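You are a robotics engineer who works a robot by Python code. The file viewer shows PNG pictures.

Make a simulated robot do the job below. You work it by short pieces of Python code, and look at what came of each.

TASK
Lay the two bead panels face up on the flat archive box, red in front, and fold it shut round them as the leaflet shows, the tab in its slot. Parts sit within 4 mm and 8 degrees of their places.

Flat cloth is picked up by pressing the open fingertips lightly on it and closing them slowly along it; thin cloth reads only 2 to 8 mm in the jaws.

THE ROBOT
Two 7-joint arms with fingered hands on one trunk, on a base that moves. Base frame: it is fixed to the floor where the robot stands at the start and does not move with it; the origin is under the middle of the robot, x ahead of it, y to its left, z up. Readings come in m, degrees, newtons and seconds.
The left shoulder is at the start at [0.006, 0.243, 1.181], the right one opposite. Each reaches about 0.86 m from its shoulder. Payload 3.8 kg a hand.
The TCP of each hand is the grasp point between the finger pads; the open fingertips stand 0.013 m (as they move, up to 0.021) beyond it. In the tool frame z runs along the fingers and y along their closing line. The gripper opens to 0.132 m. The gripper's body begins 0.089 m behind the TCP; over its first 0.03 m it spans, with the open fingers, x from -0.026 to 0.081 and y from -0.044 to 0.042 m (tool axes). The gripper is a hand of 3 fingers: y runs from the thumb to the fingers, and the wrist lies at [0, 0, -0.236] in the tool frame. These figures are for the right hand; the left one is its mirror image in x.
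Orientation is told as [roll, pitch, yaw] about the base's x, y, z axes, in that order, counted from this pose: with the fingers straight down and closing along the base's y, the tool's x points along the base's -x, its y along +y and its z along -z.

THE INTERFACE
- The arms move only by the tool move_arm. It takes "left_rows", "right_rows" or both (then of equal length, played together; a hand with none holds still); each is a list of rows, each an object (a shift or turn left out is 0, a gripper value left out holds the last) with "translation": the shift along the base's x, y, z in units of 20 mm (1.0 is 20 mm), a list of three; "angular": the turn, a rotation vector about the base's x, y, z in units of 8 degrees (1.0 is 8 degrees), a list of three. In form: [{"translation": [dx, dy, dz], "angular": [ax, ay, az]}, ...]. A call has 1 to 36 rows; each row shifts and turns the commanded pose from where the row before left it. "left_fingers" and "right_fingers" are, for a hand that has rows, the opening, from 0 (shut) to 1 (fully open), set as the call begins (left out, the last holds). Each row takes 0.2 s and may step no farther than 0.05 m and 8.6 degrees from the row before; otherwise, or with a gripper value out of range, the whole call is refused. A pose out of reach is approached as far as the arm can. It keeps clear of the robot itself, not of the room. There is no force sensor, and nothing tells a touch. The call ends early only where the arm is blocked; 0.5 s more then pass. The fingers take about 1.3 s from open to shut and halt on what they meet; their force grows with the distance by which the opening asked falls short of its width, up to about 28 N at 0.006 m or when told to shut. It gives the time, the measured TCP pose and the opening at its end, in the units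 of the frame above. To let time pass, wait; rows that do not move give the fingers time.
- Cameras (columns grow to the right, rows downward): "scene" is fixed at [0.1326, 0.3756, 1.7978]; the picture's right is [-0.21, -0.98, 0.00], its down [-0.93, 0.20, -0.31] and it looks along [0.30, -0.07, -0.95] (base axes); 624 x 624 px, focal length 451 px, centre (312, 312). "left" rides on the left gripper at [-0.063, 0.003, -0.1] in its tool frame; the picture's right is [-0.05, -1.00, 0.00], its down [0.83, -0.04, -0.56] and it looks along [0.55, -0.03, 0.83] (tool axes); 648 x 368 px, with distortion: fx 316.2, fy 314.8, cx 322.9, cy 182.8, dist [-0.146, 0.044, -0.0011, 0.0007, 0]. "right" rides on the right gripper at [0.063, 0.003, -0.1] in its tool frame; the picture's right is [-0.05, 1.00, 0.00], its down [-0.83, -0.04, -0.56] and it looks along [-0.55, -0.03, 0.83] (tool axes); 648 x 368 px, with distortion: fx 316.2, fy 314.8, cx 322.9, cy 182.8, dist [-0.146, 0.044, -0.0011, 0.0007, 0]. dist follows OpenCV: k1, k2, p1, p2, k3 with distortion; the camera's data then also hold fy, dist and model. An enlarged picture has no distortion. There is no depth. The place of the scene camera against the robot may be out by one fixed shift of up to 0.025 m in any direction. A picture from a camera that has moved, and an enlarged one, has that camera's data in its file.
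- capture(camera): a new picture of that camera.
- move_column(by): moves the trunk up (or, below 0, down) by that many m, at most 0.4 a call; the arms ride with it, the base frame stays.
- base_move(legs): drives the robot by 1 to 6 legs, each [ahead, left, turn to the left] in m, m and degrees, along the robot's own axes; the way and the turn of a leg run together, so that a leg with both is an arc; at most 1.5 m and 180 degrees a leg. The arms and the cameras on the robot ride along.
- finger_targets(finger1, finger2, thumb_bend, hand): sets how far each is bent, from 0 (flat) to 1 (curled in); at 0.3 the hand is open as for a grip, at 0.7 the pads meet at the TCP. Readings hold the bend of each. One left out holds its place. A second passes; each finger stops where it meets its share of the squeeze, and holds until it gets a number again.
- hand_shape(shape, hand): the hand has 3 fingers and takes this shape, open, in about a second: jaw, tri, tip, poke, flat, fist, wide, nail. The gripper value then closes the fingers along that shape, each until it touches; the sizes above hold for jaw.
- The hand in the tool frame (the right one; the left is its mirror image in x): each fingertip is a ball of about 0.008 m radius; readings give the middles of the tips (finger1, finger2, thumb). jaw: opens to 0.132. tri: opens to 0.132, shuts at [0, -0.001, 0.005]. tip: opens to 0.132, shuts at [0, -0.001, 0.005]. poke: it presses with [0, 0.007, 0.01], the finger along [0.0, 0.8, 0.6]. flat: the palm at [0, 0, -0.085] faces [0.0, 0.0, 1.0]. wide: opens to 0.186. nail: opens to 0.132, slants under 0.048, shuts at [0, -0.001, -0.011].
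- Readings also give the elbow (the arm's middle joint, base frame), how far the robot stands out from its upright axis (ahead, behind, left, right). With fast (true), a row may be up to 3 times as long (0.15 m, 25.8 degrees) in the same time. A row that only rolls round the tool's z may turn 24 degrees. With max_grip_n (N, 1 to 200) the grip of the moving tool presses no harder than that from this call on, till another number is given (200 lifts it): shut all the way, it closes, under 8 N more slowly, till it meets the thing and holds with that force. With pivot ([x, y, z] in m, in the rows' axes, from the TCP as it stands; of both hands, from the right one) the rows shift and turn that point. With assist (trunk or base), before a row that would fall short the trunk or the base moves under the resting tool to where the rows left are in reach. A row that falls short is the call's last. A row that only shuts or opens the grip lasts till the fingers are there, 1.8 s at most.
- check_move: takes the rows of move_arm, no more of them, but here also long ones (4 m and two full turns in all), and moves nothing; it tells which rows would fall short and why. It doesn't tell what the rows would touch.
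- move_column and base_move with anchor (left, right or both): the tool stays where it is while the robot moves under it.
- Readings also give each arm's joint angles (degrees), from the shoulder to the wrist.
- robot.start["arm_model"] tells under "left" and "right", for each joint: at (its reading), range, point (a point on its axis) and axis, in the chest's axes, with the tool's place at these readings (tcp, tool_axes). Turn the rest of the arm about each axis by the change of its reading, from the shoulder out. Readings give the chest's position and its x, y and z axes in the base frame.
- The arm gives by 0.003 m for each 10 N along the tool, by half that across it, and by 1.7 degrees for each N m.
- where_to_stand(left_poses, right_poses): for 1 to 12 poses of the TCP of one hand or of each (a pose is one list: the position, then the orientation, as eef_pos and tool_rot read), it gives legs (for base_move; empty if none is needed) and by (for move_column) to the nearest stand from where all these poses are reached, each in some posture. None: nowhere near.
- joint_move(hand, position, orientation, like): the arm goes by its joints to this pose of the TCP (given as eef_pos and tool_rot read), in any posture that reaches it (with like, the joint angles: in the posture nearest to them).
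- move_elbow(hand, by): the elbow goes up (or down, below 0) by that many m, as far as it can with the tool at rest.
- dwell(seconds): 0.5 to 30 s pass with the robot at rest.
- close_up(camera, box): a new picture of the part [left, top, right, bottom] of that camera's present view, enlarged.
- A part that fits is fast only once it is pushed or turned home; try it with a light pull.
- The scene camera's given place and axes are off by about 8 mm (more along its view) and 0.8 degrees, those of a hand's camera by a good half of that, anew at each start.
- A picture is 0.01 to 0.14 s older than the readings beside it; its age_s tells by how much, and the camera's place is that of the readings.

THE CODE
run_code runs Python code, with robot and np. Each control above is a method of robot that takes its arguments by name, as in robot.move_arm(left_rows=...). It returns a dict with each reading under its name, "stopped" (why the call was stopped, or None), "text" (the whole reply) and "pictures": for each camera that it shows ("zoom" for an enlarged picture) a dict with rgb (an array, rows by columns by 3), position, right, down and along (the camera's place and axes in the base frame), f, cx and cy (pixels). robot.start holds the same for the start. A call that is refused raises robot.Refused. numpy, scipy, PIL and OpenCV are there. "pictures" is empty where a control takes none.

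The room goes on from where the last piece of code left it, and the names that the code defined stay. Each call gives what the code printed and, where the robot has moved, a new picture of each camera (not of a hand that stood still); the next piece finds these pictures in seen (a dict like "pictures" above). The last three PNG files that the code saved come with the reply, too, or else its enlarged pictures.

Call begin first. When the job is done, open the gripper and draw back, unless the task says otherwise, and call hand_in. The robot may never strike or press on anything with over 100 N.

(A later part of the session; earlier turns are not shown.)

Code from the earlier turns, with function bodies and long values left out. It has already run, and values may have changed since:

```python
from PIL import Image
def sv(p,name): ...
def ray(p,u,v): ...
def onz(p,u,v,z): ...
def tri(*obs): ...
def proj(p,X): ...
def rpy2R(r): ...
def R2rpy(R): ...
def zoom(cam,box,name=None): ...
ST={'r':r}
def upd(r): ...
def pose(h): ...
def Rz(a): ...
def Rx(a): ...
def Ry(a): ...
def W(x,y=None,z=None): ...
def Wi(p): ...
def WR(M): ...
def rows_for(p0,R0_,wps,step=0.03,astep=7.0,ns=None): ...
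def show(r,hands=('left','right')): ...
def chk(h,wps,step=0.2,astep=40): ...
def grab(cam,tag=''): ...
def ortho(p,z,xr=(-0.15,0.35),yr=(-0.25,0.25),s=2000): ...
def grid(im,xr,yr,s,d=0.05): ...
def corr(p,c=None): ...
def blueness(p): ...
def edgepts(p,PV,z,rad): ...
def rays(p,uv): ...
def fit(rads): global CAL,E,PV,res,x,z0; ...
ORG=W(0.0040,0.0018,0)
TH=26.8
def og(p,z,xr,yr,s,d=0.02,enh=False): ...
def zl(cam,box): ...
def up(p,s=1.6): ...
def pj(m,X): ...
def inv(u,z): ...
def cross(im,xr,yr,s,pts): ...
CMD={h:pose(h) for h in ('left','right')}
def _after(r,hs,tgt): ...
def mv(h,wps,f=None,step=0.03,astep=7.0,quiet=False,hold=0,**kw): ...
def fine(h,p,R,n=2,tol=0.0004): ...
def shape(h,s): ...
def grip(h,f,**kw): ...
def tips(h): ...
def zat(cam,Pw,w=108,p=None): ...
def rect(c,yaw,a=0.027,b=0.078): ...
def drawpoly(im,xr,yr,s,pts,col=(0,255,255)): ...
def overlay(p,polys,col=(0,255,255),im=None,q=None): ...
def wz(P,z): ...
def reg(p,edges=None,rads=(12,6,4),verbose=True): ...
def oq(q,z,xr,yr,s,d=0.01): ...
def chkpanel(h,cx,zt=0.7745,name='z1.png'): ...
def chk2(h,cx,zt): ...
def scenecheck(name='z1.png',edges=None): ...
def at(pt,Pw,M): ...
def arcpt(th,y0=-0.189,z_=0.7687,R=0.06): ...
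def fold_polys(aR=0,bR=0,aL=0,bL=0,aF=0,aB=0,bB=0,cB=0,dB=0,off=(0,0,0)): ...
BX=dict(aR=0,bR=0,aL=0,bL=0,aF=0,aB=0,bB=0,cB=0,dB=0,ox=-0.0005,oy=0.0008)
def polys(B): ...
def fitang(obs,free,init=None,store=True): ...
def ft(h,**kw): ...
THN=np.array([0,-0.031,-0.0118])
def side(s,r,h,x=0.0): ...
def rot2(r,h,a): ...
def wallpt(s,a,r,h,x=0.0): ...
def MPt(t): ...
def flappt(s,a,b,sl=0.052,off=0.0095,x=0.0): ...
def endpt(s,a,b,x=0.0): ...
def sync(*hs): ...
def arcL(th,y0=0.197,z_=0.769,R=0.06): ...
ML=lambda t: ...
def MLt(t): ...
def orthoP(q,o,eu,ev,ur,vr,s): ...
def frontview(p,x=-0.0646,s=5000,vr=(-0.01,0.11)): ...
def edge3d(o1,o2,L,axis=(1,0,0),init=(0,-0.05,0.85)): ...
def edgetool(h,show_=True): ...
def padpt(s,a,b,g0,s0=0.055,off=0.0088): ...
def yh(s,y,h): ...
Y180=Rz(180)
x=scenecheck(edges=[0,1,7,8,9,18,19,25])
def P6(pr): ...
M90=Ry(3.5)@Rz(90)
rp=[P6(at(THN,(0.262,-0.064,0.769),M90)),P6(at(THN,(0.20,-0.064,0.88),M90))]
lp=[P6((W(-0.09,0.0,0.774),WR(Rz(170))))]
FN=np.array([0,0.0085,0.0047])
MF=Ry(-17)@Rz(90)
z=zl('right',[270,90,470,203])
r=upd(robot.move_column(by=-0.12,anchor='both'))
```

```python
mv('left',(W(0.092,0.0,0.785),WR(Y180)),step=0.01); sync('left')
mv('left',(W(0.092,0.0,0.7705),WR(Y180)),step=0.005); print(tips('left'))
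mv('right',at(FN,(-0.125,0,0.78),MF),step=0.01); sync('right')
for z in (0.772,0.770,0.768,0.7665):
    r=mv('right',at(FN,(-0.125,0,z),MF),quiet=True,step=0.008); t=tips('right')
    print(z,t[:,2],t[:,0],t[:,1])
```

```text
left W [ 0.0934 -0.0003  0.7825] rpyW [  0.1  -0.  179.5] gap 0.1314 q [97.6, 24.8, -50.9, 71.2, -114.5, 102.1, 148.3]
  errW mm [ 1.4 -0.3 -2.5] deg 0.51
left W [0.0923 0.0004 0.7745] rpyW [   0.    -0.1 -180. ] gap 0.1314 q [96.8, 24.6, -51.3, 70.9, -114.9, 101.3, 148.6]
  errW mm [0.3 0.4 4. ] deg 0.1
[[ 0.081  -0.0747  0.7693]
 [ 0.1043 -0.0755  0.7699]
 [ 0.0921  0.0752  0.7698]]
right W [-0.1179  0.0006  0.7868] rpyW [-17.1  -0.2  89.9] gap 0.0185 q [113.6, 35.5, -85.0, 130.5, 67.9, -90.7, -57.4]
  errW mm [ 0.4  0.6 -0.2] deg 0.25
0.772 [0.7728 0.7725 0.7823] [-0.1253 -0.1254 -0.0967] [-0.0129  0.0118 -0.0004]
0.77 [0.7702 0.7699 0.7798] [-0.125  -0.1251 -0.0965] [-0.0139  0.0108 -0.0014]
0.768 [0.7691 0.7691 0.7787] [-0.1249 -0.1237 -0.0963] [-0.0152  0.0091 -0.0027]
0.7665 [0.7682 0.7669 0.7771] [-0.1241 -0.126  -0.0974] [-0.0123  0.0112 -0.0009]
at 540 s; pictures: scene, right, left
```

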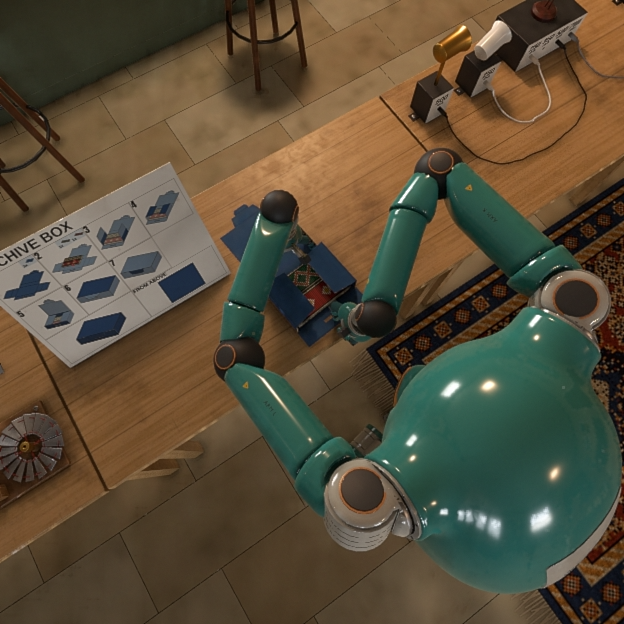

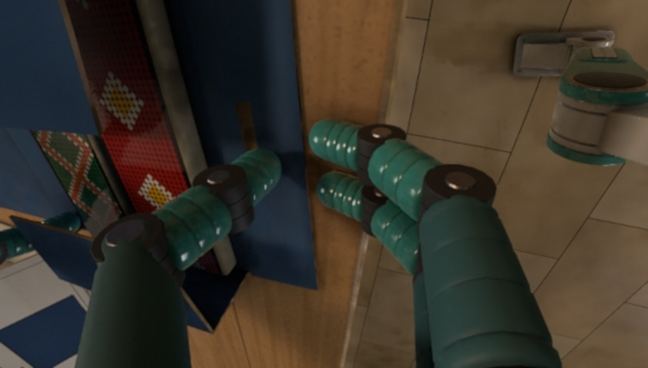

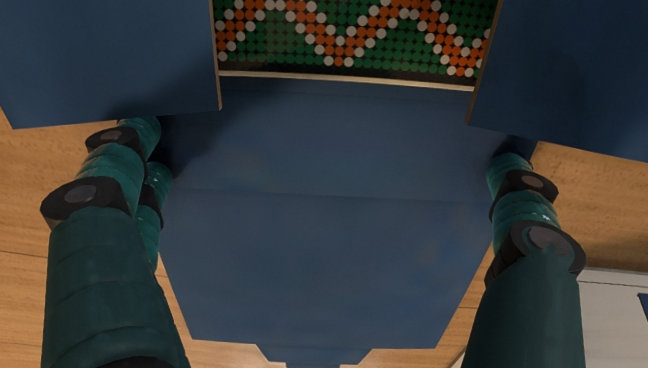

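```python
ims=[]
for x_ in (-0.119,-0.116,-0.1135):
    r=mv('right',at(FN,(x_,0,0.7677),MF),quiet=True,step=0.002); t=tips('right')
    print(x_,t[:,2],t[:,0],r['right_fingertips'][:2])
    ims.append(zl('right',[250,90,450,203])['rgb'])
def arcF(th,x0=-0.1132,z_=0.7677,R=0.0445):
    t=np.radians(th); return (x0+R*(1-np.cos(t)),0,z_+R*np.sin(t))
mv('right',[at(FN,arcF(t),MF) for t in (0,2,4,7,10,13,16,20)],step=0.003)
ims.append(zl('right',[250,90,450,203])['rgb'])
Image.fromarray(np.vstack([np.hstack(ims[i:i+2]) for i in (0,2)])).save('m.png')
```

```text
-0.119 [0.7688 0.7677 0.7777] [-0.1189 -0.1207 -0.0922] [[0.0119, 0.0054, 0.0045], [-0.0121, 0.0074, 0.0049]]
-0.116 [0.7711 0.7681 0.7798] [-0.1173 -0.1183 -0.0888] [[0.0118, 0.0071, 0.0039], [-0.0116, 0.0089, 0.0064]]
-0.1135 [0.7694 0.7682 0.7781] [-0.1153 -0.119  -0.0868] [[0.0118, 0.0071, 0.0039], [-0.0118, 0.011, 0.0039]]
right W [-0.1045  0.0011  0.7896] rpyW [-16.7   0.2  89.9] gap 0.018 q [113.9, 36.6, -84.5, 128.4, 69.1, -90.0, -60.6]
  errW mm [-0.8  1.1 -0.3] deg 0.37
at 545 s; pictures: scene, right, m.png
```

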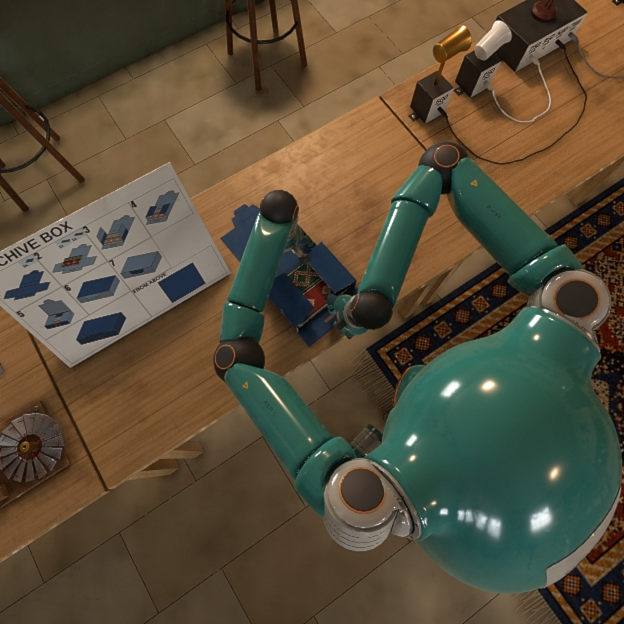

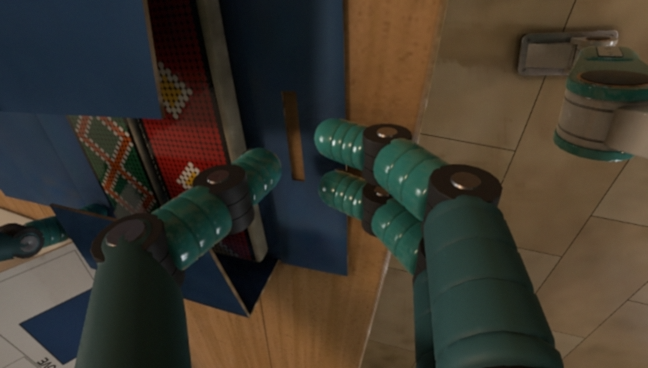

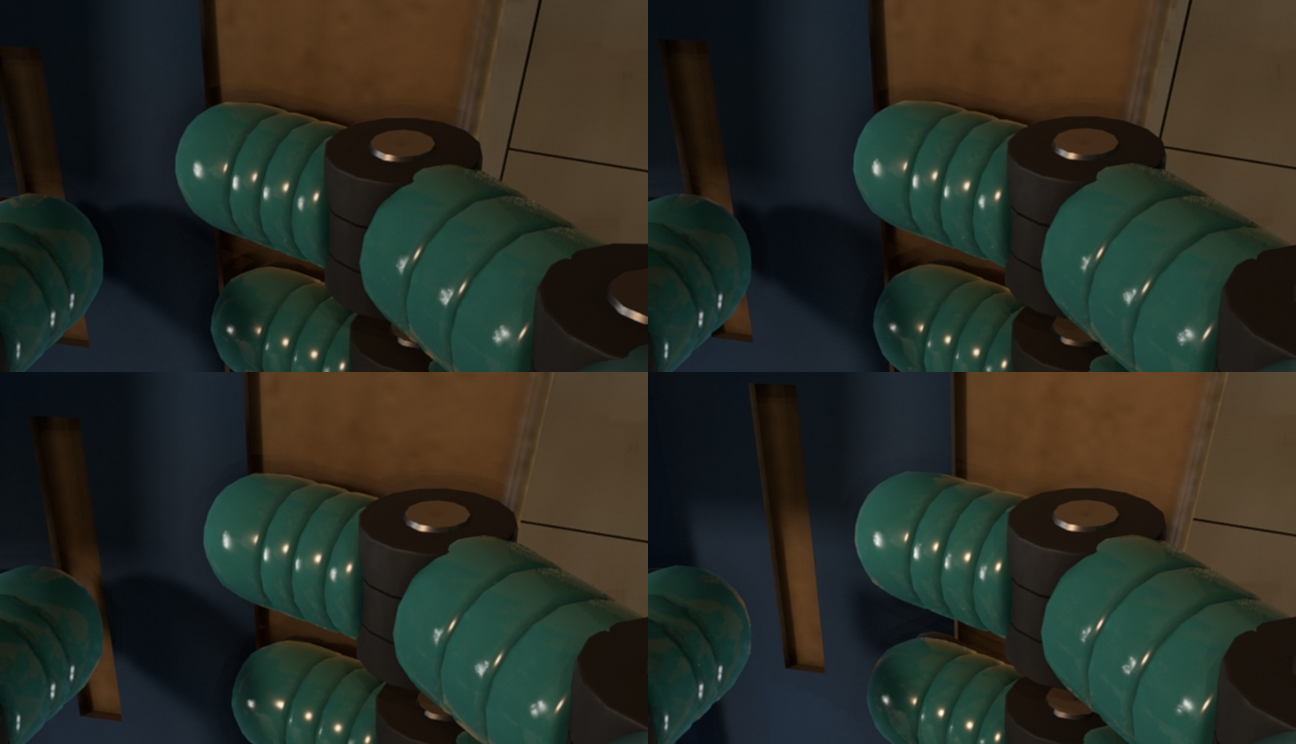

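```python
mv('right',[at(FN,(-0.125,-0.02,0.83),MF),(W(-0.11,-0.16,0.86),WR(Rz(60))),(W(-0.10,-0.17,0.86),WR(Rz(-30)))],step=0.02); sync('right')
shape('right','jaw'); grip('right',1.0); shape('right','nail'); grip('right',0.34)
MD=Rz(-135)@Rx(2.0)
r=chk('right',[at(THN,(-0.128,-0.075,0.83),MD),at(THN,(-0.128,-0.075,0.768),MD)])
```

```text
right W [-0.1029 -0.1697  0.8602] rpyW [  0.2  -0.1 -30. ] gap 0.018 q [110.6, 76.1, -73.0, 135.6, 97.5, -85.1, 26.1]
  errW mm [-2.9  0.3  0.2] deg 0.22
right gap 0.1315 bend [0.3, 0.3, 0.31] tips [[0.0122, 0.0736, 0.0055], [-0.0121, 0.0742, 0.0047], [-0.0004, -0.0743, 0.0038]]
right gap 0.0409 bend [0.62, 0.62, 0.46] tips [[0.0125, 0.0277, -0.0119], [-0.0112, 0.0281, -0.0121], [-0.0003, -0.0304, -0.0108]]
every row is in reach
right fingertips at the last pose, as now bent (base frame): [[0.483, 0.162, 0.77], [0.475, 0.139, 0.77], [0.424, 0.169, 0.767]]
at 555 s; pictures: scene, right
```

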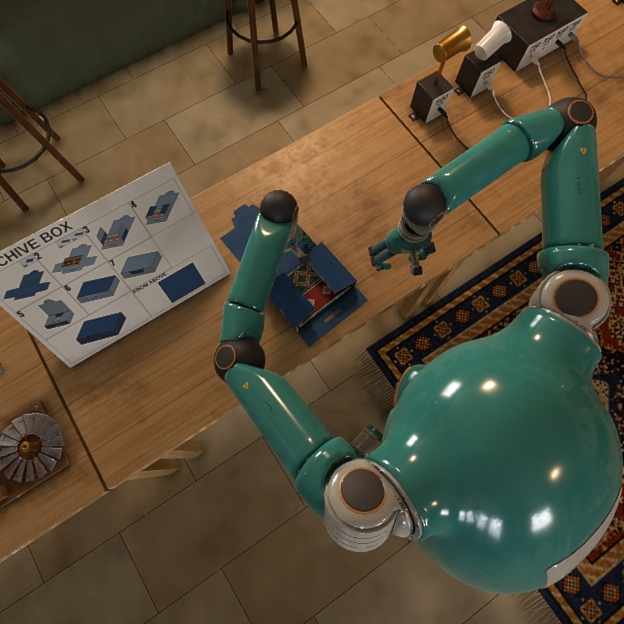

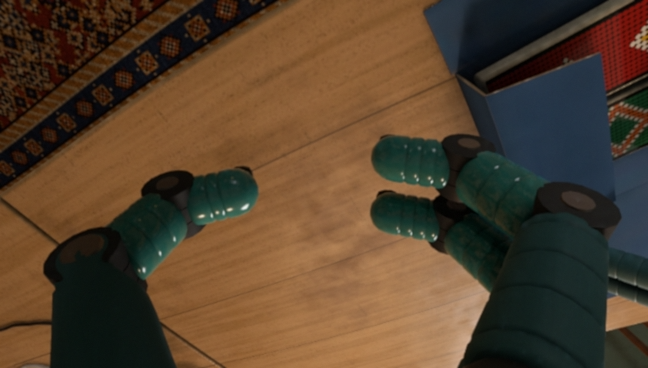

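```python
mv('right',[(W(-0.10,-0.13,0.85),WR(Rz(-90))),at(THN,(-0.128,-0.075,0.83),MD),at(THN,(-0.128,-0.075,0.782),MD)],step=0.02); sync('right')
for z in (0.772,0.770,0.768):
    r=mv('right',at(THN,(-0.128,-0.075,z),MD),quiet=True,step=0.008); t=tips('right')
    print(z,t[:,2],t[2],r['right_fingertips'][2])
ims=[]
for x_ in (-0.120,-0.117,-0.114,-0.112):
    r=mv('right',at(THN,(x_,-0.075,0.768),MD),quiet=True,step=0.002); t=tips('right')
    print(x_,Wi(pose('right')[0]),t[2],r['right_fingertips'][2])
    ims.append(zl('right',[150,120,350,233])['rgb'])
Image.fromarray(np.vstack([np.hstack(ims[i:i+2]) for i in (0,2)])).save('m.png')
```

```text
right W [-0.1066 -0.0964  0.7712] rpyW [   2.2    0.1 -134.9] gap 0.0433 q [109.5, 56.7, -85.4, 130.7, 81.6, -80.2, 145.5]
  errW mm [-0.8  0.8 -0.1] deg 0.24
0.772 [0.7728 0.7729 0.7717] [-0.1284 -0.0758  0.7717] [0.0002, -0.032, -0.0116]
0.77 [0.7717 0.7718 0.7706] [-0.1278 -0.0755  0.7706] [0.0002, -0.032, -0.0116]
0.768 [0.7694 0.7695 0.7683] [-0.1271 -0.0751  0.7683] [0.0002, -0.032, -0.0116]
-0.12 [-0.0978 -0.0982  0.7579] [-0.1205 -0.0753  0.7685] [0.0002, -0.032, -0.0116]
-0.117 [-0.0955 -0.0992  0.7589] [-0.1192 -0.0758  0.77  ] [-0.0001, -0.033, -0.012]
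-0.114 [-0.0949 -0.0995  0.7591] [-0.1181 -0.0761  0.7697] [0.0003, -0.0326, -0.0115]
-0.112 [-0.0922 -0.0971  0.7582] [-0.1156 -0.0741  0.7697] [0.0001, -0.0325, -0.0124]
at 565 s; pictures: scene, right, m.png
```

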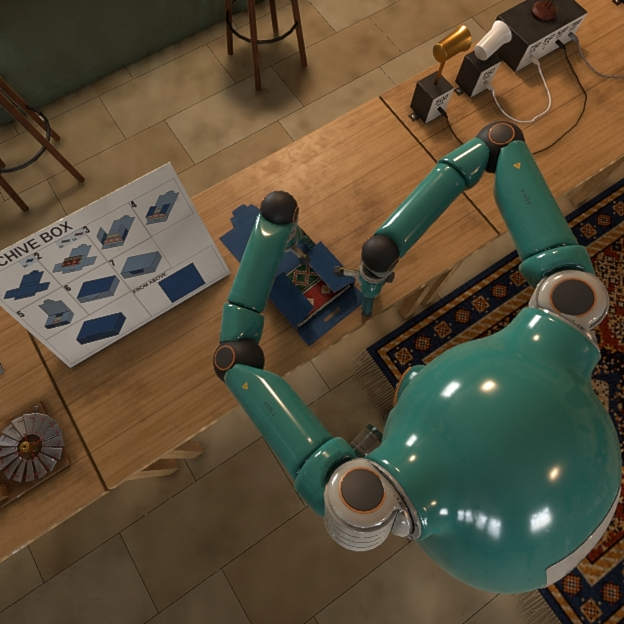

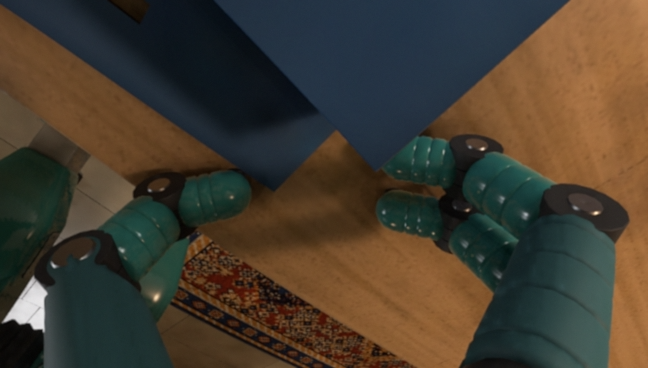

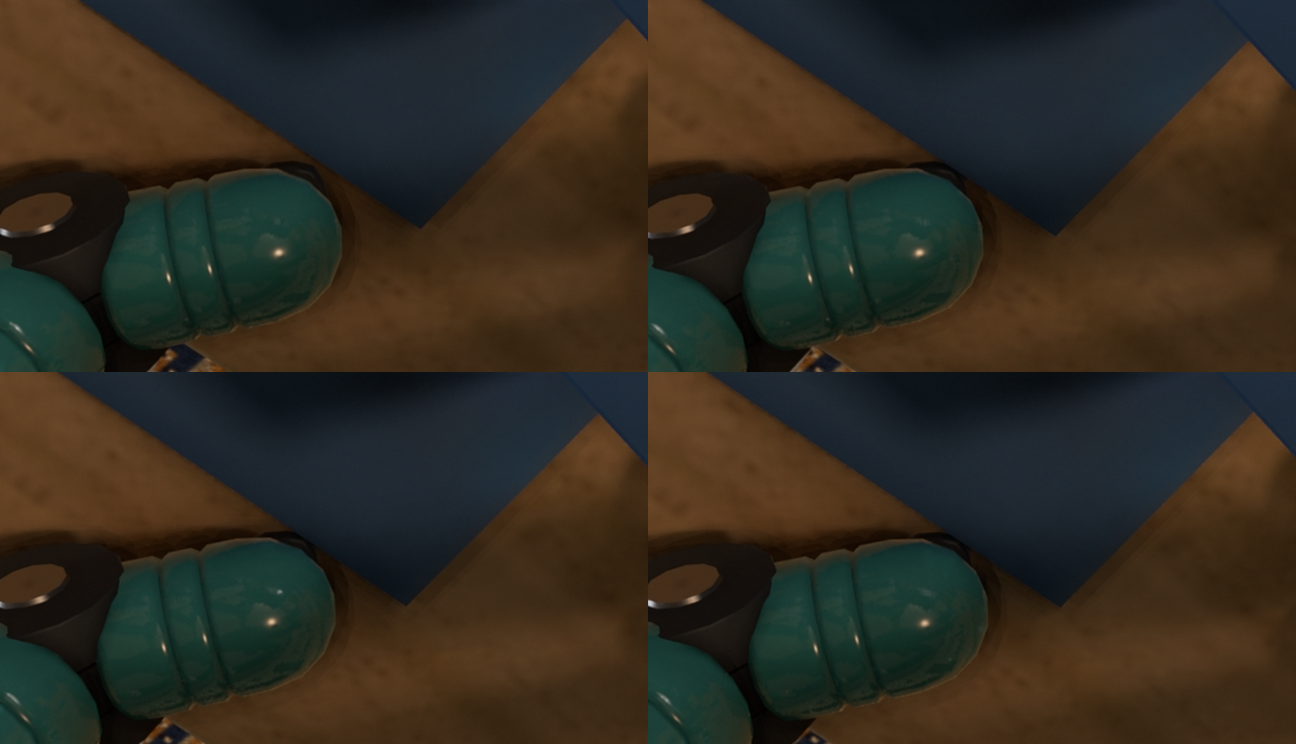

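```python
def arcF(th,x0=-0.112,z_=0.768,R=0.0445,y=-0.075):
    t=np.radians(th); return (x0+R*(1-np.cos(t)),y,z_+R*np.sin(t))
mv('right',[at(THN,arcF(t),MD) for t in (2,4,7,10,13,16,20)],step=0.003)
```

```text
right W [-0.0883 -0.0988  0.7734] rpyW [   1.6    0.  -134.7] gap 0.0432 q [109.0, 57.4, -84.5, 127.4, 83.1, -80.0, 140.8]
  errW mm [-1.2 -1.6  0.9] deg 0.5
at 567 s; pictures: scene, right
```

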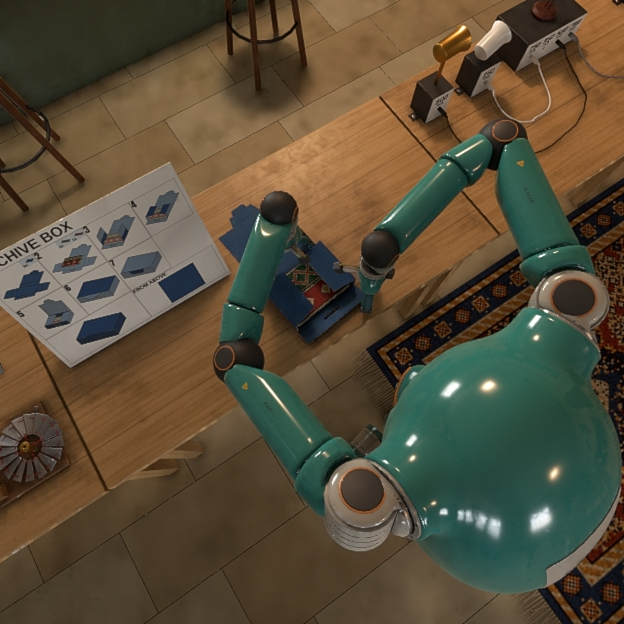

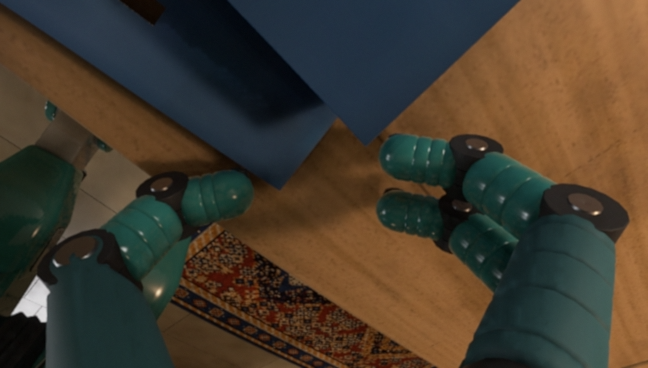

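```python
mv('right',[at(THN,arcF(t,-0.1112),MD) for t in (24,28,32,36,40,45,50,55)],step=0.004)
p1=grab('right')
P=arcF(55,-0.1112)
mv('right',[at(THN,(P[0]-0.010,P[1]-0.002,P[2]-0.004),MD),at(THN,(P[0]-0.03,P[1]-0.005,P[2]-0.004),MD),at(THN,(P[0]-0.03,P[1]-0.03,0.86),MD)],step=0.008)
mv('right',[(W(-0.09,-0.19,0.88),WR(Rz(-60))),(W(-0.05,-0.24,0.89),WR(Rz(30)))],step=0.02); sync('right')
mv('left',[(W(0.092,0,0.80),WR(Y180)),(W(0.09,0.0,0.87),WR(Y180)),(W(0.0,0.22,0.90),WR(Rz(170)))],step=0.02); sync('left')
x=scenecheck(edges=[7,8,9,18,19,13]); sv(p1,'z2.png')
```

```text
right W [-0.0684 -0.0968  0.7924] rpyW [   1.7    0.1 -134.9] gap 0.0433 q [111.0, 58.1, -82.5, 124.2, 86.6, -81.4, 137.4]
  errW mm [ 1.6  0.4 -1.3] deg 0.33
right W [-0.0988 -0.1281  0.8522] rpyW [   1.7    0.3 -135. ] gap 0.0433 q [115.5, 66.6, -78.1, 133.0, 94.9, -84.4, 138.2]
  errW mm [ 1.2 -0.9  2.9] deg 0.42
right W [-0.0484 -0.2411  0.8908] rpyW [ 0.   0.  30.1] gap 0.0433 q [107.0, 86.0, -67.8, 124.9, 101.6, -89.0, -54.4]
  errW mm [ 1.6 -1.1  0.8] deg 0.1
left W [-0.0005  0.2193  0.901 ] rpyW [ -0.1  -0.1 170.6] gap 0.1312 q [98.8, 72.7, -52.7, 111.3, -84.0, 101.1, 141.6]
  errW mm [-0.5 -0.7  1. ] deg 0.62
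reg scene 4 dx,dy mm [-354.1 -108.1] yaw 0.41 dz 0.0 med 0.01
at 582 s; pictures: scene, right, left, z1.png, z2.png
```

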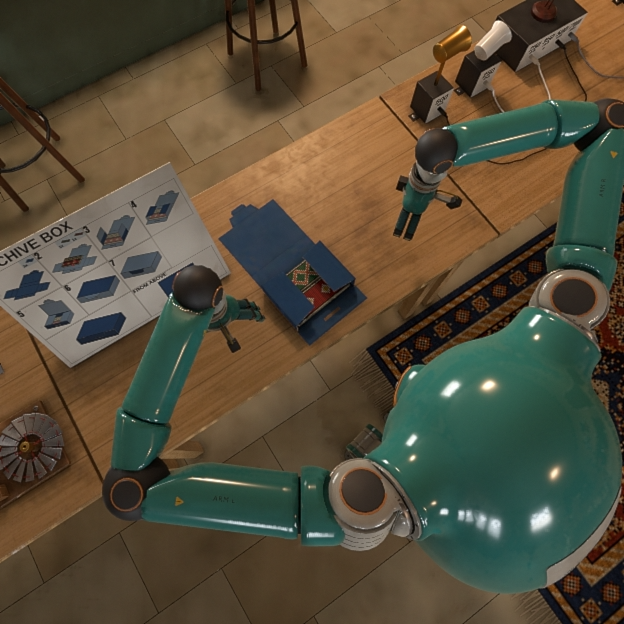

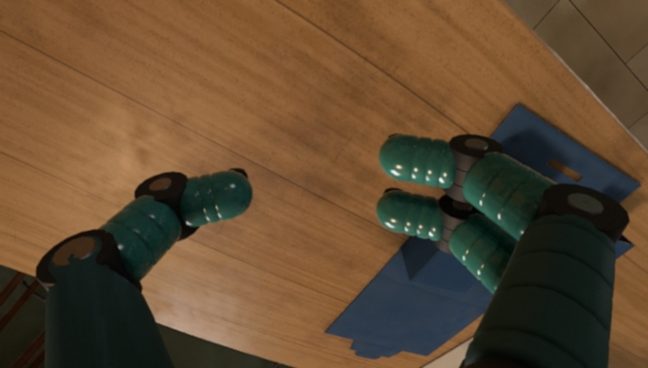

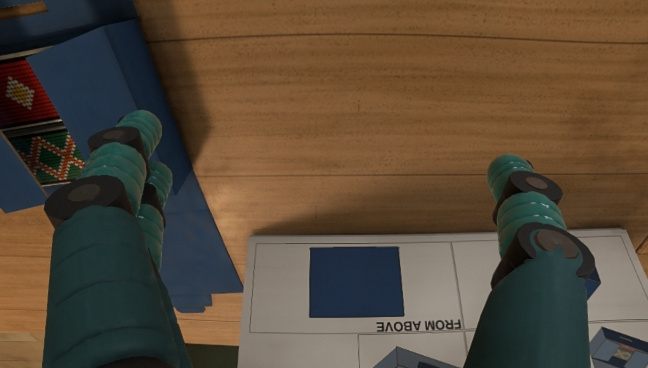

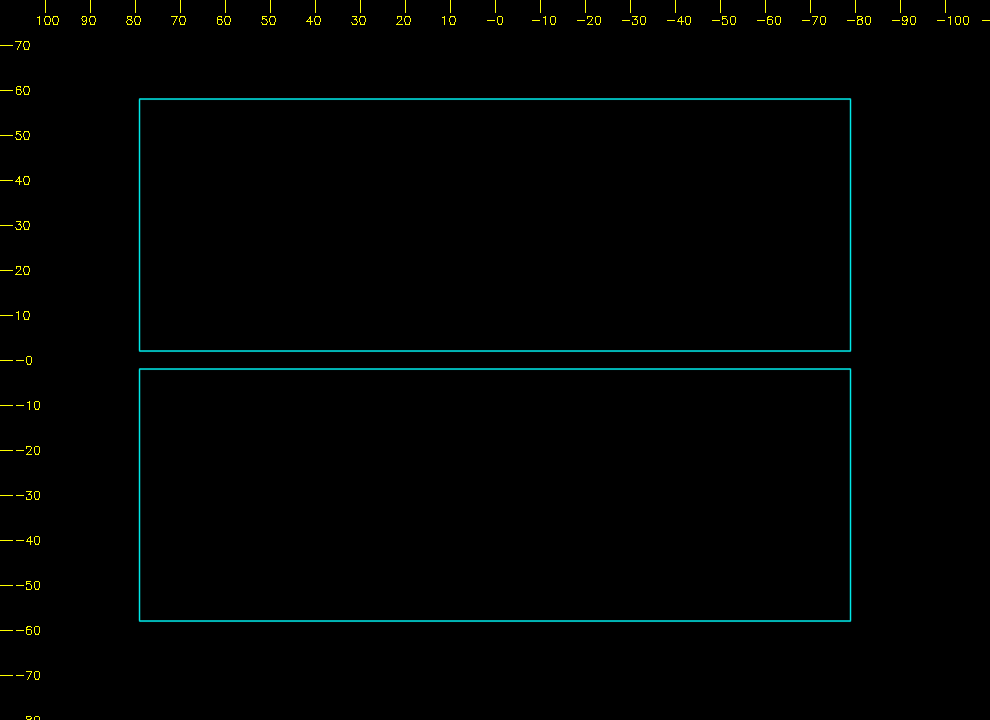

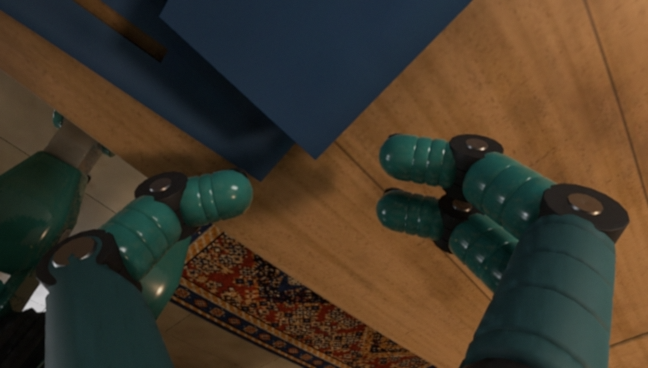

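```python
ps=zl('scene',[205,185,395,375]); q,x=reg(ps,edges=[7,8,9,18,19,13],rads=(20,10,6,4))
def reframe(x):
    global ORG,TH
    ORG=W(x[0],x[1],0); TH=TH+np.degrees(x[2]); BX['ox']=0;BX['oy']=0
reframe(x)
pz=zl('scene',[280,260,380,360])
im=overlay(pz,[v for k,v in polys(BX).items() if k in('F','slot','Rw','Rf','Lw','Lf')])
Image.fromarray(np.hstack([pz['rgb'],im])).save('z1.png')
```

```text
reg scene 60 dx,dy mm [3.5 0.2] yaw 0.85 dz 0.1 med 0.05
at 582 s; pictures: z1.png
```

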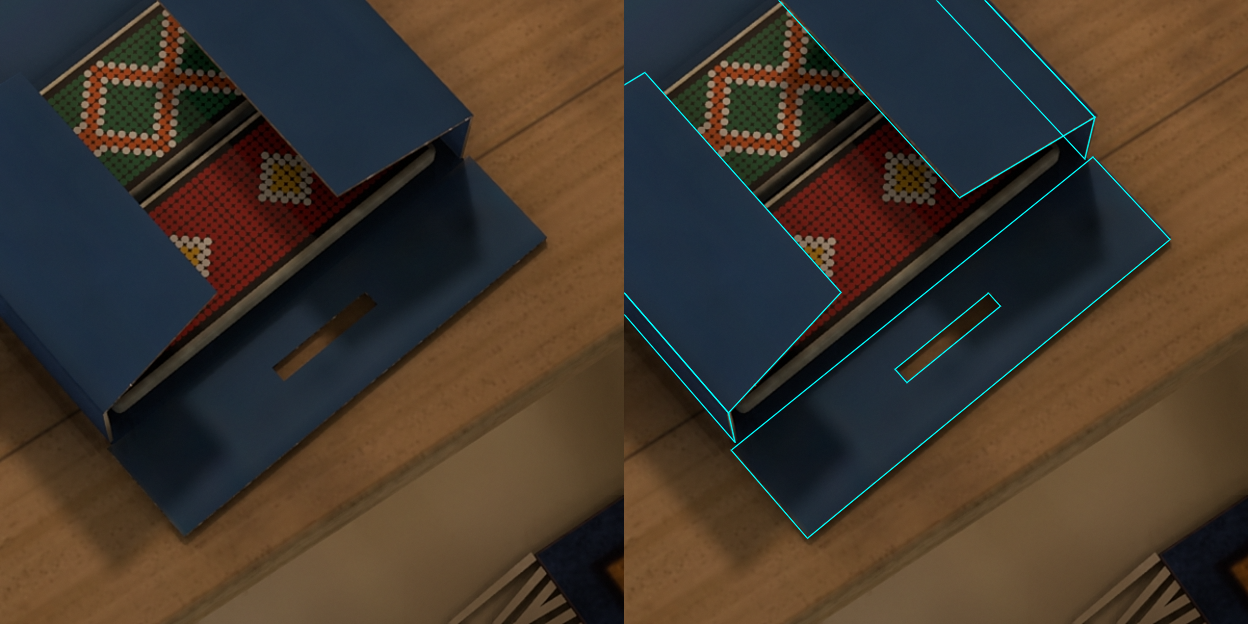

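```python
BX['aF']=2
mv('left',[(W(0.04,0.12,0.90),WR(Y180)),(W(0.092,0.0,0.87),WR(Y180)),(W(0.092,0.0,0.787),WR(Y180))],step=0.02); sync('left')
mv('left',(W(0.092,0.0,0.7665),WR(Y180)),step=0.005); print(tips('left'))
MD=Rz(-128)@Rx(1.5); yF=-0.079
mv('right',[(W(-0.09,-0.19,0.88),WR(Rz(-50))),(W(-0.10,-0.13,0.85),WR(Rz(-100))),at(THN,(-0.128,yF,0.83),MD),at(THN,(-0.128,yF,0.782),MD)],step=0.02); sync('right')
mv('right',at(THN,(-0.128,yF,0.768),MD),step=0.006); print(tips('right'))
mv('right',at(THN,(-0.1195,yF,0.7678),MD),step=0.003); print(tips('right'))
sv(zl('right',[150,120,350,233]),'z1.png')
```

```text
left W [0.0927 0.0006 0.7857] rpyW [ -0.1  -0.4 179.5] gap 0.1312 q [108.3, 31.0, -70.4, 71.0, -96.8, 90.2, 151.9]
  errW mm [ 0.7  0.6 -1.3] deg 0.68
left W [0.0911 0.0013 0.7724] rpyW [  0.5   0.3 180. ] gap 0.1316 q [106.9, 31.0, -70.8, 71.4, -97.9, 88.2, 152.5]
  errW mm [-0.9  1.3  5.9] deg 0.58
[[ 0.0799 -0.0729  0.7681]
 [ 0.1029 -0.072   0.7688]
 [ 0.0915  0.077   0.7682]]
right W [-0.1022 -0.0969  0.7713] rpyW [   1.2   -0.1 -127.7] gap 0.0433 q [107.9, 57.5, -84.3, 128.8, 82.2, -79.9, 134.5]
  errW mm [1.1 1.4 0.3] deg 0.41
right W [-0.1035 -0.0991  0.7578] rpyW [   1.7    0.2 -128.3] gap 0.0435 q [106.4, 56.8, -85.3, 128.8, 79.5, -79.4, 135.7]
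  errW mm [-0.1 -0.8  0.8] deg 0.45
[[-0.0728 -0.1082  0.7695]
 [-0.0876 -0.1262  0.7696]
 [-0.1276 -0.0799  0.7685]]
right W [-0.0981 -0.0991  0.7576] rpyW [   1.5   -0.1 -128.2] gap 0.0439 q [106.3, 56.9, -85.1, 127.3, 80.1, -79.2, 133.9]
  errW mm [-3.2 -0.8  0.8] deg 0.26
[[-0.0673 -0.1082  0.7692]
 [-0.082  -0.1262  0.7694]
 [-0.1236 -0.0792  0.7682]]
at 595 s; pictures: scene, right, left, z1.png
```

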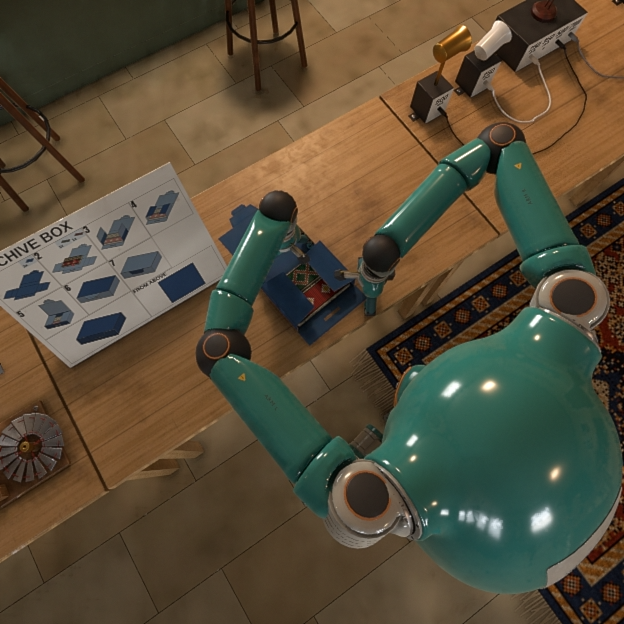

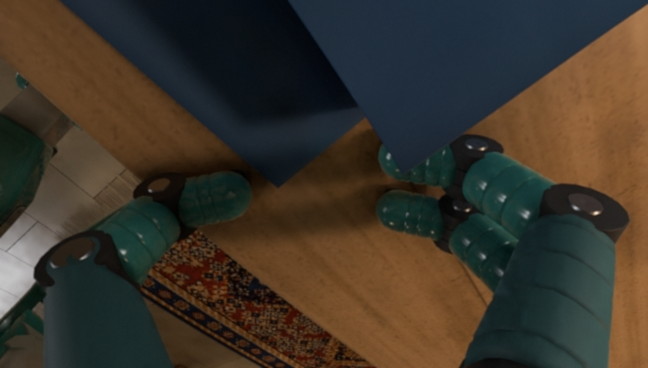

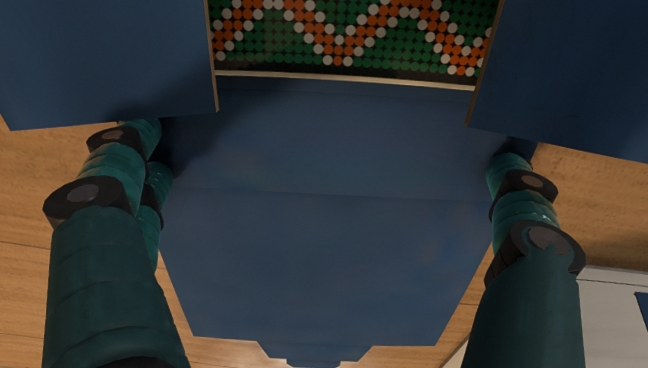

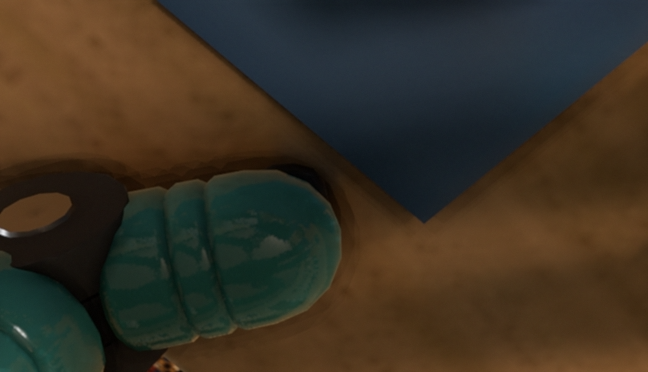

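```python
wp=[at(THN,(-0.1155,yF,0.7678),MD),at(THN,(-0.1125,yF,0.7678),MD)]
for t in (3,8,14,21,28,35,42,49,56):
    P=np.array(arcF(t,-0.1125,y=yF)); P[0]+=0.003*min(t/35,1); wp.append(at(THN,P,MD))
mv('right',wp,step=0.007); print(tips('right'))
pz=zl('scene',[280,260,380,360]); sv(pz,'z1.png')
```

```text
right W [-0.0661 -0.0982  0.7935] rpyW [   1.7   -0.  -128.2] gap 0.0432 q [110.4, 58.3, -82.5, 122.7, 86.7, -81.1, 128.0]
  errW mm [-0.9  0.1 -0.4] deg 0.32
[[-0.0354 -0.1073  0.8052]
 [-0.0501 -0.1253  0.8054]
 [-0.0903 -0.0789  0.8058]]
at 598 s; pictures: scene, right, z1.png
```

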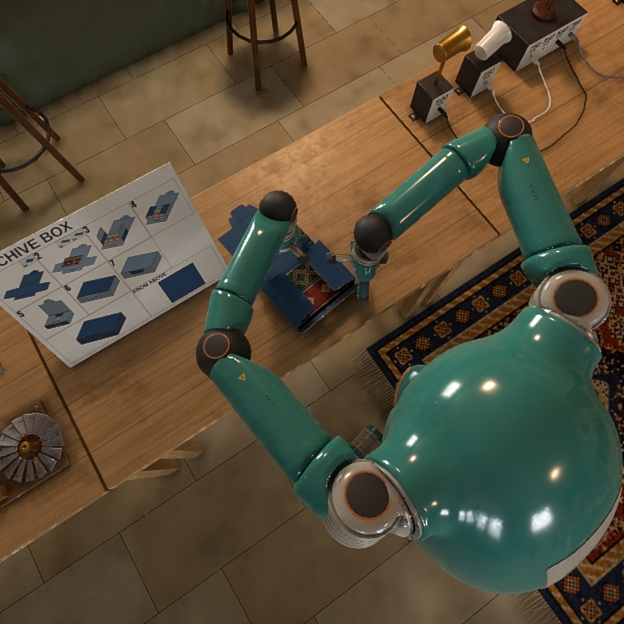

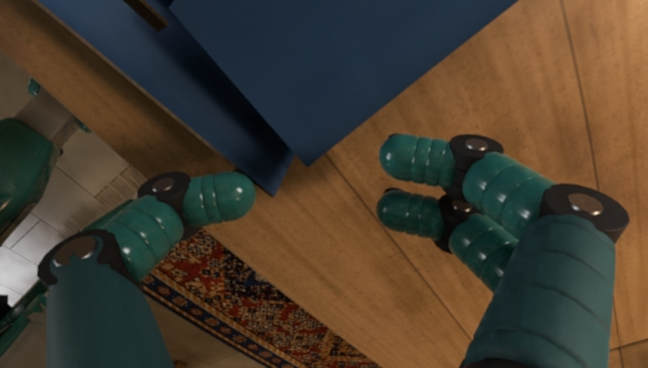

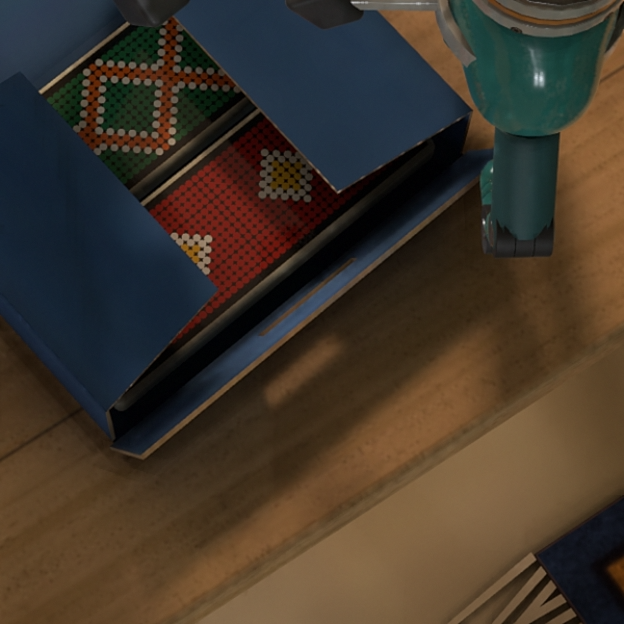

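```python
P=Wi(CMD['right'][0]+CMD['right'][1]@THN)
mv('right',[at(THN,(P[0]-0.012,P[1]-0.002,P[2]-0.006),MD),at(THN,(P[0]-0.032,P[1]-0.005,P[2]-0.008),MD),at(THN,(P[0]-0.034,P[1]-0.03,0.86),MD)],step=0.008)
mv('right',[(W(-0.09,-0.19,0.88),WR(Rz(-60))),(W(0.0,-0.22,0.89),WR(Rz(45)))],step=0.02); sync('right')
mv('left',[(W(0.092,0,0.80),WR(Y180)),(W(0.09,0.0,0.87),WR(Y180)),(W(-0.04,0.22,0.90),WR(Rz(150)))],step=0.02); sync('left')
ps=zl('scene',[205,185,395,375]); q,x=reg(ps,edges=[7,8,9,18,19,13],rads=(20,10,6,4)); reframe(x)
pz=zl('scene',[280,260,380,360]); sv(pz,'z1.png')
chk('right',[(W(0.1,-0.1,0.86),WR(M90)),at(THN,(0.262,-0.064,0.769),M90)])
chk('left',[(W(-0.1,0.1,0.86),WR(Ry(-10)@Rz(170))),(W(-0.085,0.0,0.775),WR(Ry(-10)@Rz(170)))])
```

```text
right W [-0.0991 -0.1296  0.8473] rpyW [   1.6    0.1 -128.3] gap 0.0435 q [114.6, 66.9, -78.4, 132.4, 94.1, -84.0, 129.7]
  errW mm [ 0.1 -1.3 -1.7] deg 0.37
right W [-0.0007 -0.2196  0.8886] rpyW [ 0.1  0.1 44.9] gap 0.0435 q [107.8, 76.9, -68.3, 112.6, 99.1, -91.5, -73.3]
  errW mm [-0.7  0.4 -1.4] deg 0.2
left W [-0.0408  0.2209  0.9008] rpyW [  0.1   0.3 150.2] gap 0.1305 q [99.9, 78.7, -55.6, 120.8, -80.7, 96.3, 126.7]
  errW mm [-0.8  0.9  0.8] deg 0.35
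reg scene 60 dx,dy mm [ 0.5 -0.4] yaw 0.45 dz 0.1 med 0.05
right hand would fall short: row 3 (row 3: the arm is stretched; short by 0.043 m and 0.0 degrees; no clear posture reaches the last pose from here; it does with the base 0.1 m ahead and 0.0 to the left; it does with the tool turned by [14.0, -26.0, 0.0] degrees about the base axes; with assist the robot looks for a place from which the rows are in reach)
right fingertips at the last pose, as now bent (base frame): [[0.718, 0.323, 0.773], [0.706, 0.344, 0.773], [0.767, 0.363, 0.77]]
left hand would fall short: row 1, 2 (row 1: joint 7 at its end (1 is at the shoulder); short by 0.019 m and 3.0 degrees; another posture of the arm reaches the last pose; with assist the robot looks for a place from which the rows are in reach)
left fingertips at the last pose, as now bent (base frame): [[0.445, 0.182, 0.765], [0.467, 0.191, 0.769], [0.409, 0.327, 0.773]]
at 611 s; pictures: scene, right, left, z1.png
```

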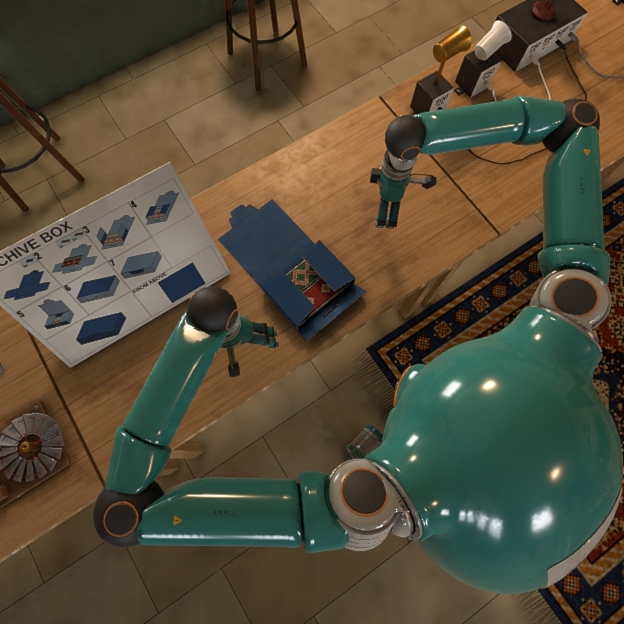

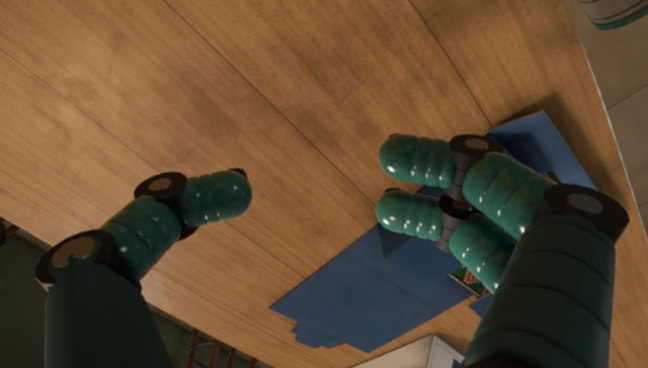

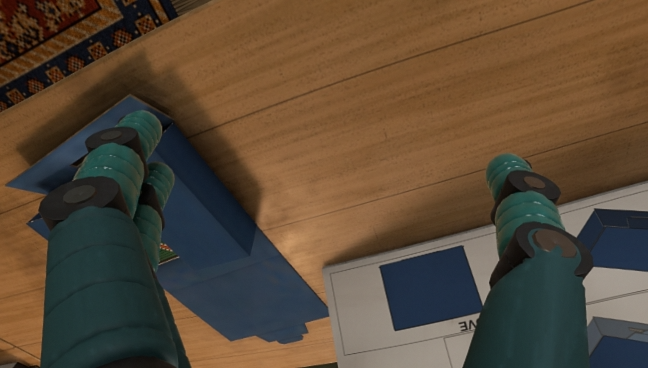

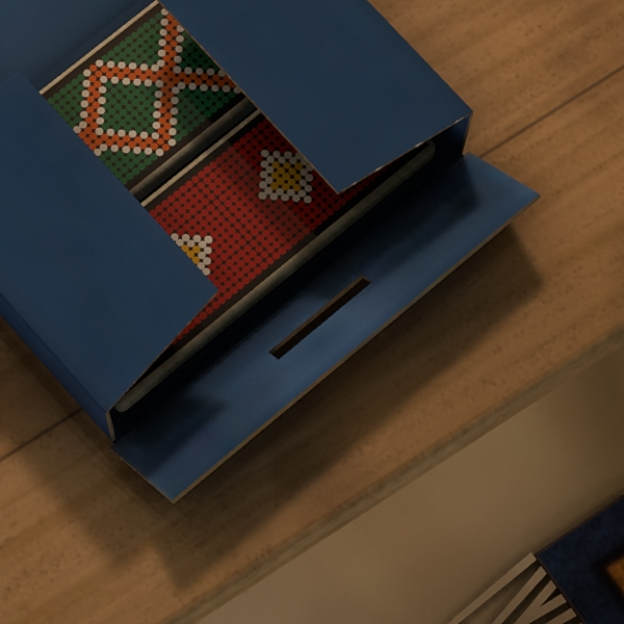

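```python
fitang([(pz,'F',3,172,501),(pz,'F',2,539,196)],['aF'],dict(aF=30))
r=upd(robot.base_move(legs=[[0.08,0.0,0.0]])); sync('left','right'); show(r); print(r['robot x, y, heading'],r['stands out'])
chk('right',[(W(0.15,-0.1,0.86),WR(M90)),at(THN,(0.265,-0.064,0.765),M90)])
chk('left',[(W(0.06,0.12,0.90),WR(Rz(170))),(W(0.092,0.0,0.87),WR(Y180)),(W(0.092,0.0,0.767),WR(Y180))])
```

```text
{'aF': 36.4} res mm [-0.5  0.5  0.  -0.2]
left W [0.0404 0.2211 0.9002] rpyW [  0.1   0.3 149.7] gap 0.1305 q [99.9, 78.6, -55.7, 120.7, -80.7, 96.4, 126.8]
right W [ 0.0767 -0.2209  0.888 ] rpyW [ 0.1  0.3 44.3] gap 0.0435 q [107.9, 76.9, -68.3, 112.6, 99.1, -91.5, -73.1]
[0.15, 0.1102, 28.0] [0.541, 0.28, 0.546, 0.534]
every row is in reach
right fingertips at the last pose, as now bent (base frame): [[0.721, 0.324, 0.769], [0.71, 0.345, 0.769], [0.77, 0.364, 0.766]]
every row is in reach
left fingertips at the last pose, as now bent (base frame): [[0.612, 0.268, 0.762], [0.632, 0.28, 0.762], [0.552, 0.405, 0.763]]
at 612 s; pictures: scene, right, left
```

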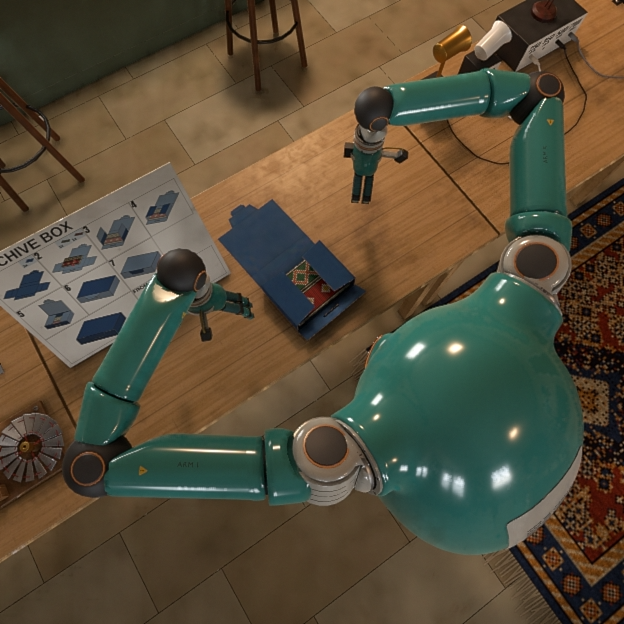

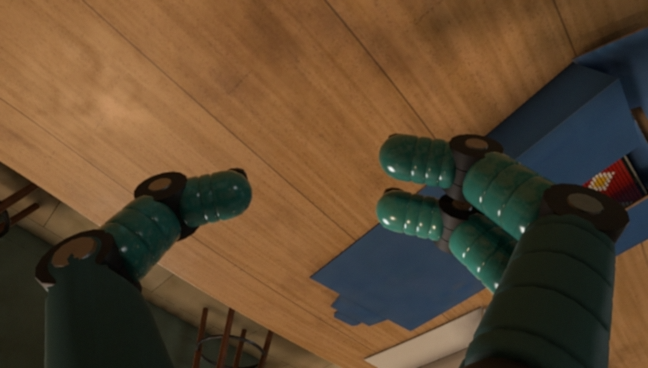

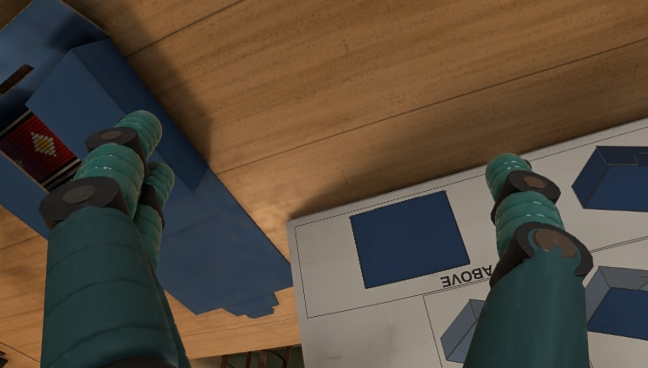

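```python
mv('left',[(W(0.06,0.12,0.90),WR(Rz(170))),(W(0.092,0.0,0.87),WR(Y180)),(W(0.092,0.0,0.787),WR(Y180))],step=0.02); sync('left')
p=grab('left'); reg(p,edges=[7,8,9,18,19,13],rads=(10,6,4))
mv('left',(W(0.092,0.0,0.7685),WR(Y180)),step=0.005); print(tips('left'))
M90=Ry(3.0)@Rz(90); yL=-0.066
mv('right',[(W(0.18,-0.13,0.87),WR(Rz(90))),at(THN,(0.265,yL,0.83),M90),at(THN,(0.265,yL,0.782),M90)],step=0.02); sync('right')
for z in (0.772,0.770,0.768):
    r=mv('right',at(THN,(0.265,yL,z),M90),quiet=True,step=0.008); t=tips('right')
    print(z,t[:,2],t[2],r['right_fingertips'][2])
print(r['right_elbow'],r['left_elbow'])
```

```text
left W [0.0906 0.001  0.7873] rpyW [   0.     0.3 -179.9] gap 0.1305 q [104.6, 36.6, -70.3, 93.3, -98.0, 90.9, 169.0]
  errW mm [-1.4  1.   0.3] deg 0.32
reg left 46 dx,dy mm [-0.8 -1.2] yaw -0.07 dz 0.4 med 0.09
left W [ 0.0933 -0.0012  0.7734] rpyW [   0.     0.  -179.9] gap 0.1304 q [103.9, 35.8, -72.0, 91.9, -98.7, 89.0, 168.3]
  errW mm [ 1.3 -1.2  4.9] deg 0.1
[[ 0.0823 -0.0755  0.7685]
 [ 0.1049 -0.0747  0.769 ]
 [ 0.0931  0.0748  0.7694]]
right W [ 0.2306 -0.0669  0.773 ] rpyW [ 2.9 -0.2 89.9] gap 0.0435 q [109.1, 31.8, -74.1, 52.4, 88.6, -87.6, -136.1]
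  errW mm [-2.9 -0.9  1.2] deg 0.24
0.772 [0.7761 0.7763 0.7748] [ 0.2677 -0.066   0.7748] [0.0, -0.0321, -0.0126]
0.77 [0.7737 0.7738 0.7718] [ 0.2686 -0.0653  0.7718] [0.0, -0.0321, -0.0126]
0.768 [0.7711 0.7713 0.7695] [ 0.2683 -0.0658  0.7695] [0.0, -0.0321, -0.0126]
[0.6254, 0.0863, 1.0259] [0.3803, 0.5505, 1.017]
at 624 s; pictures: scene, right, left
```

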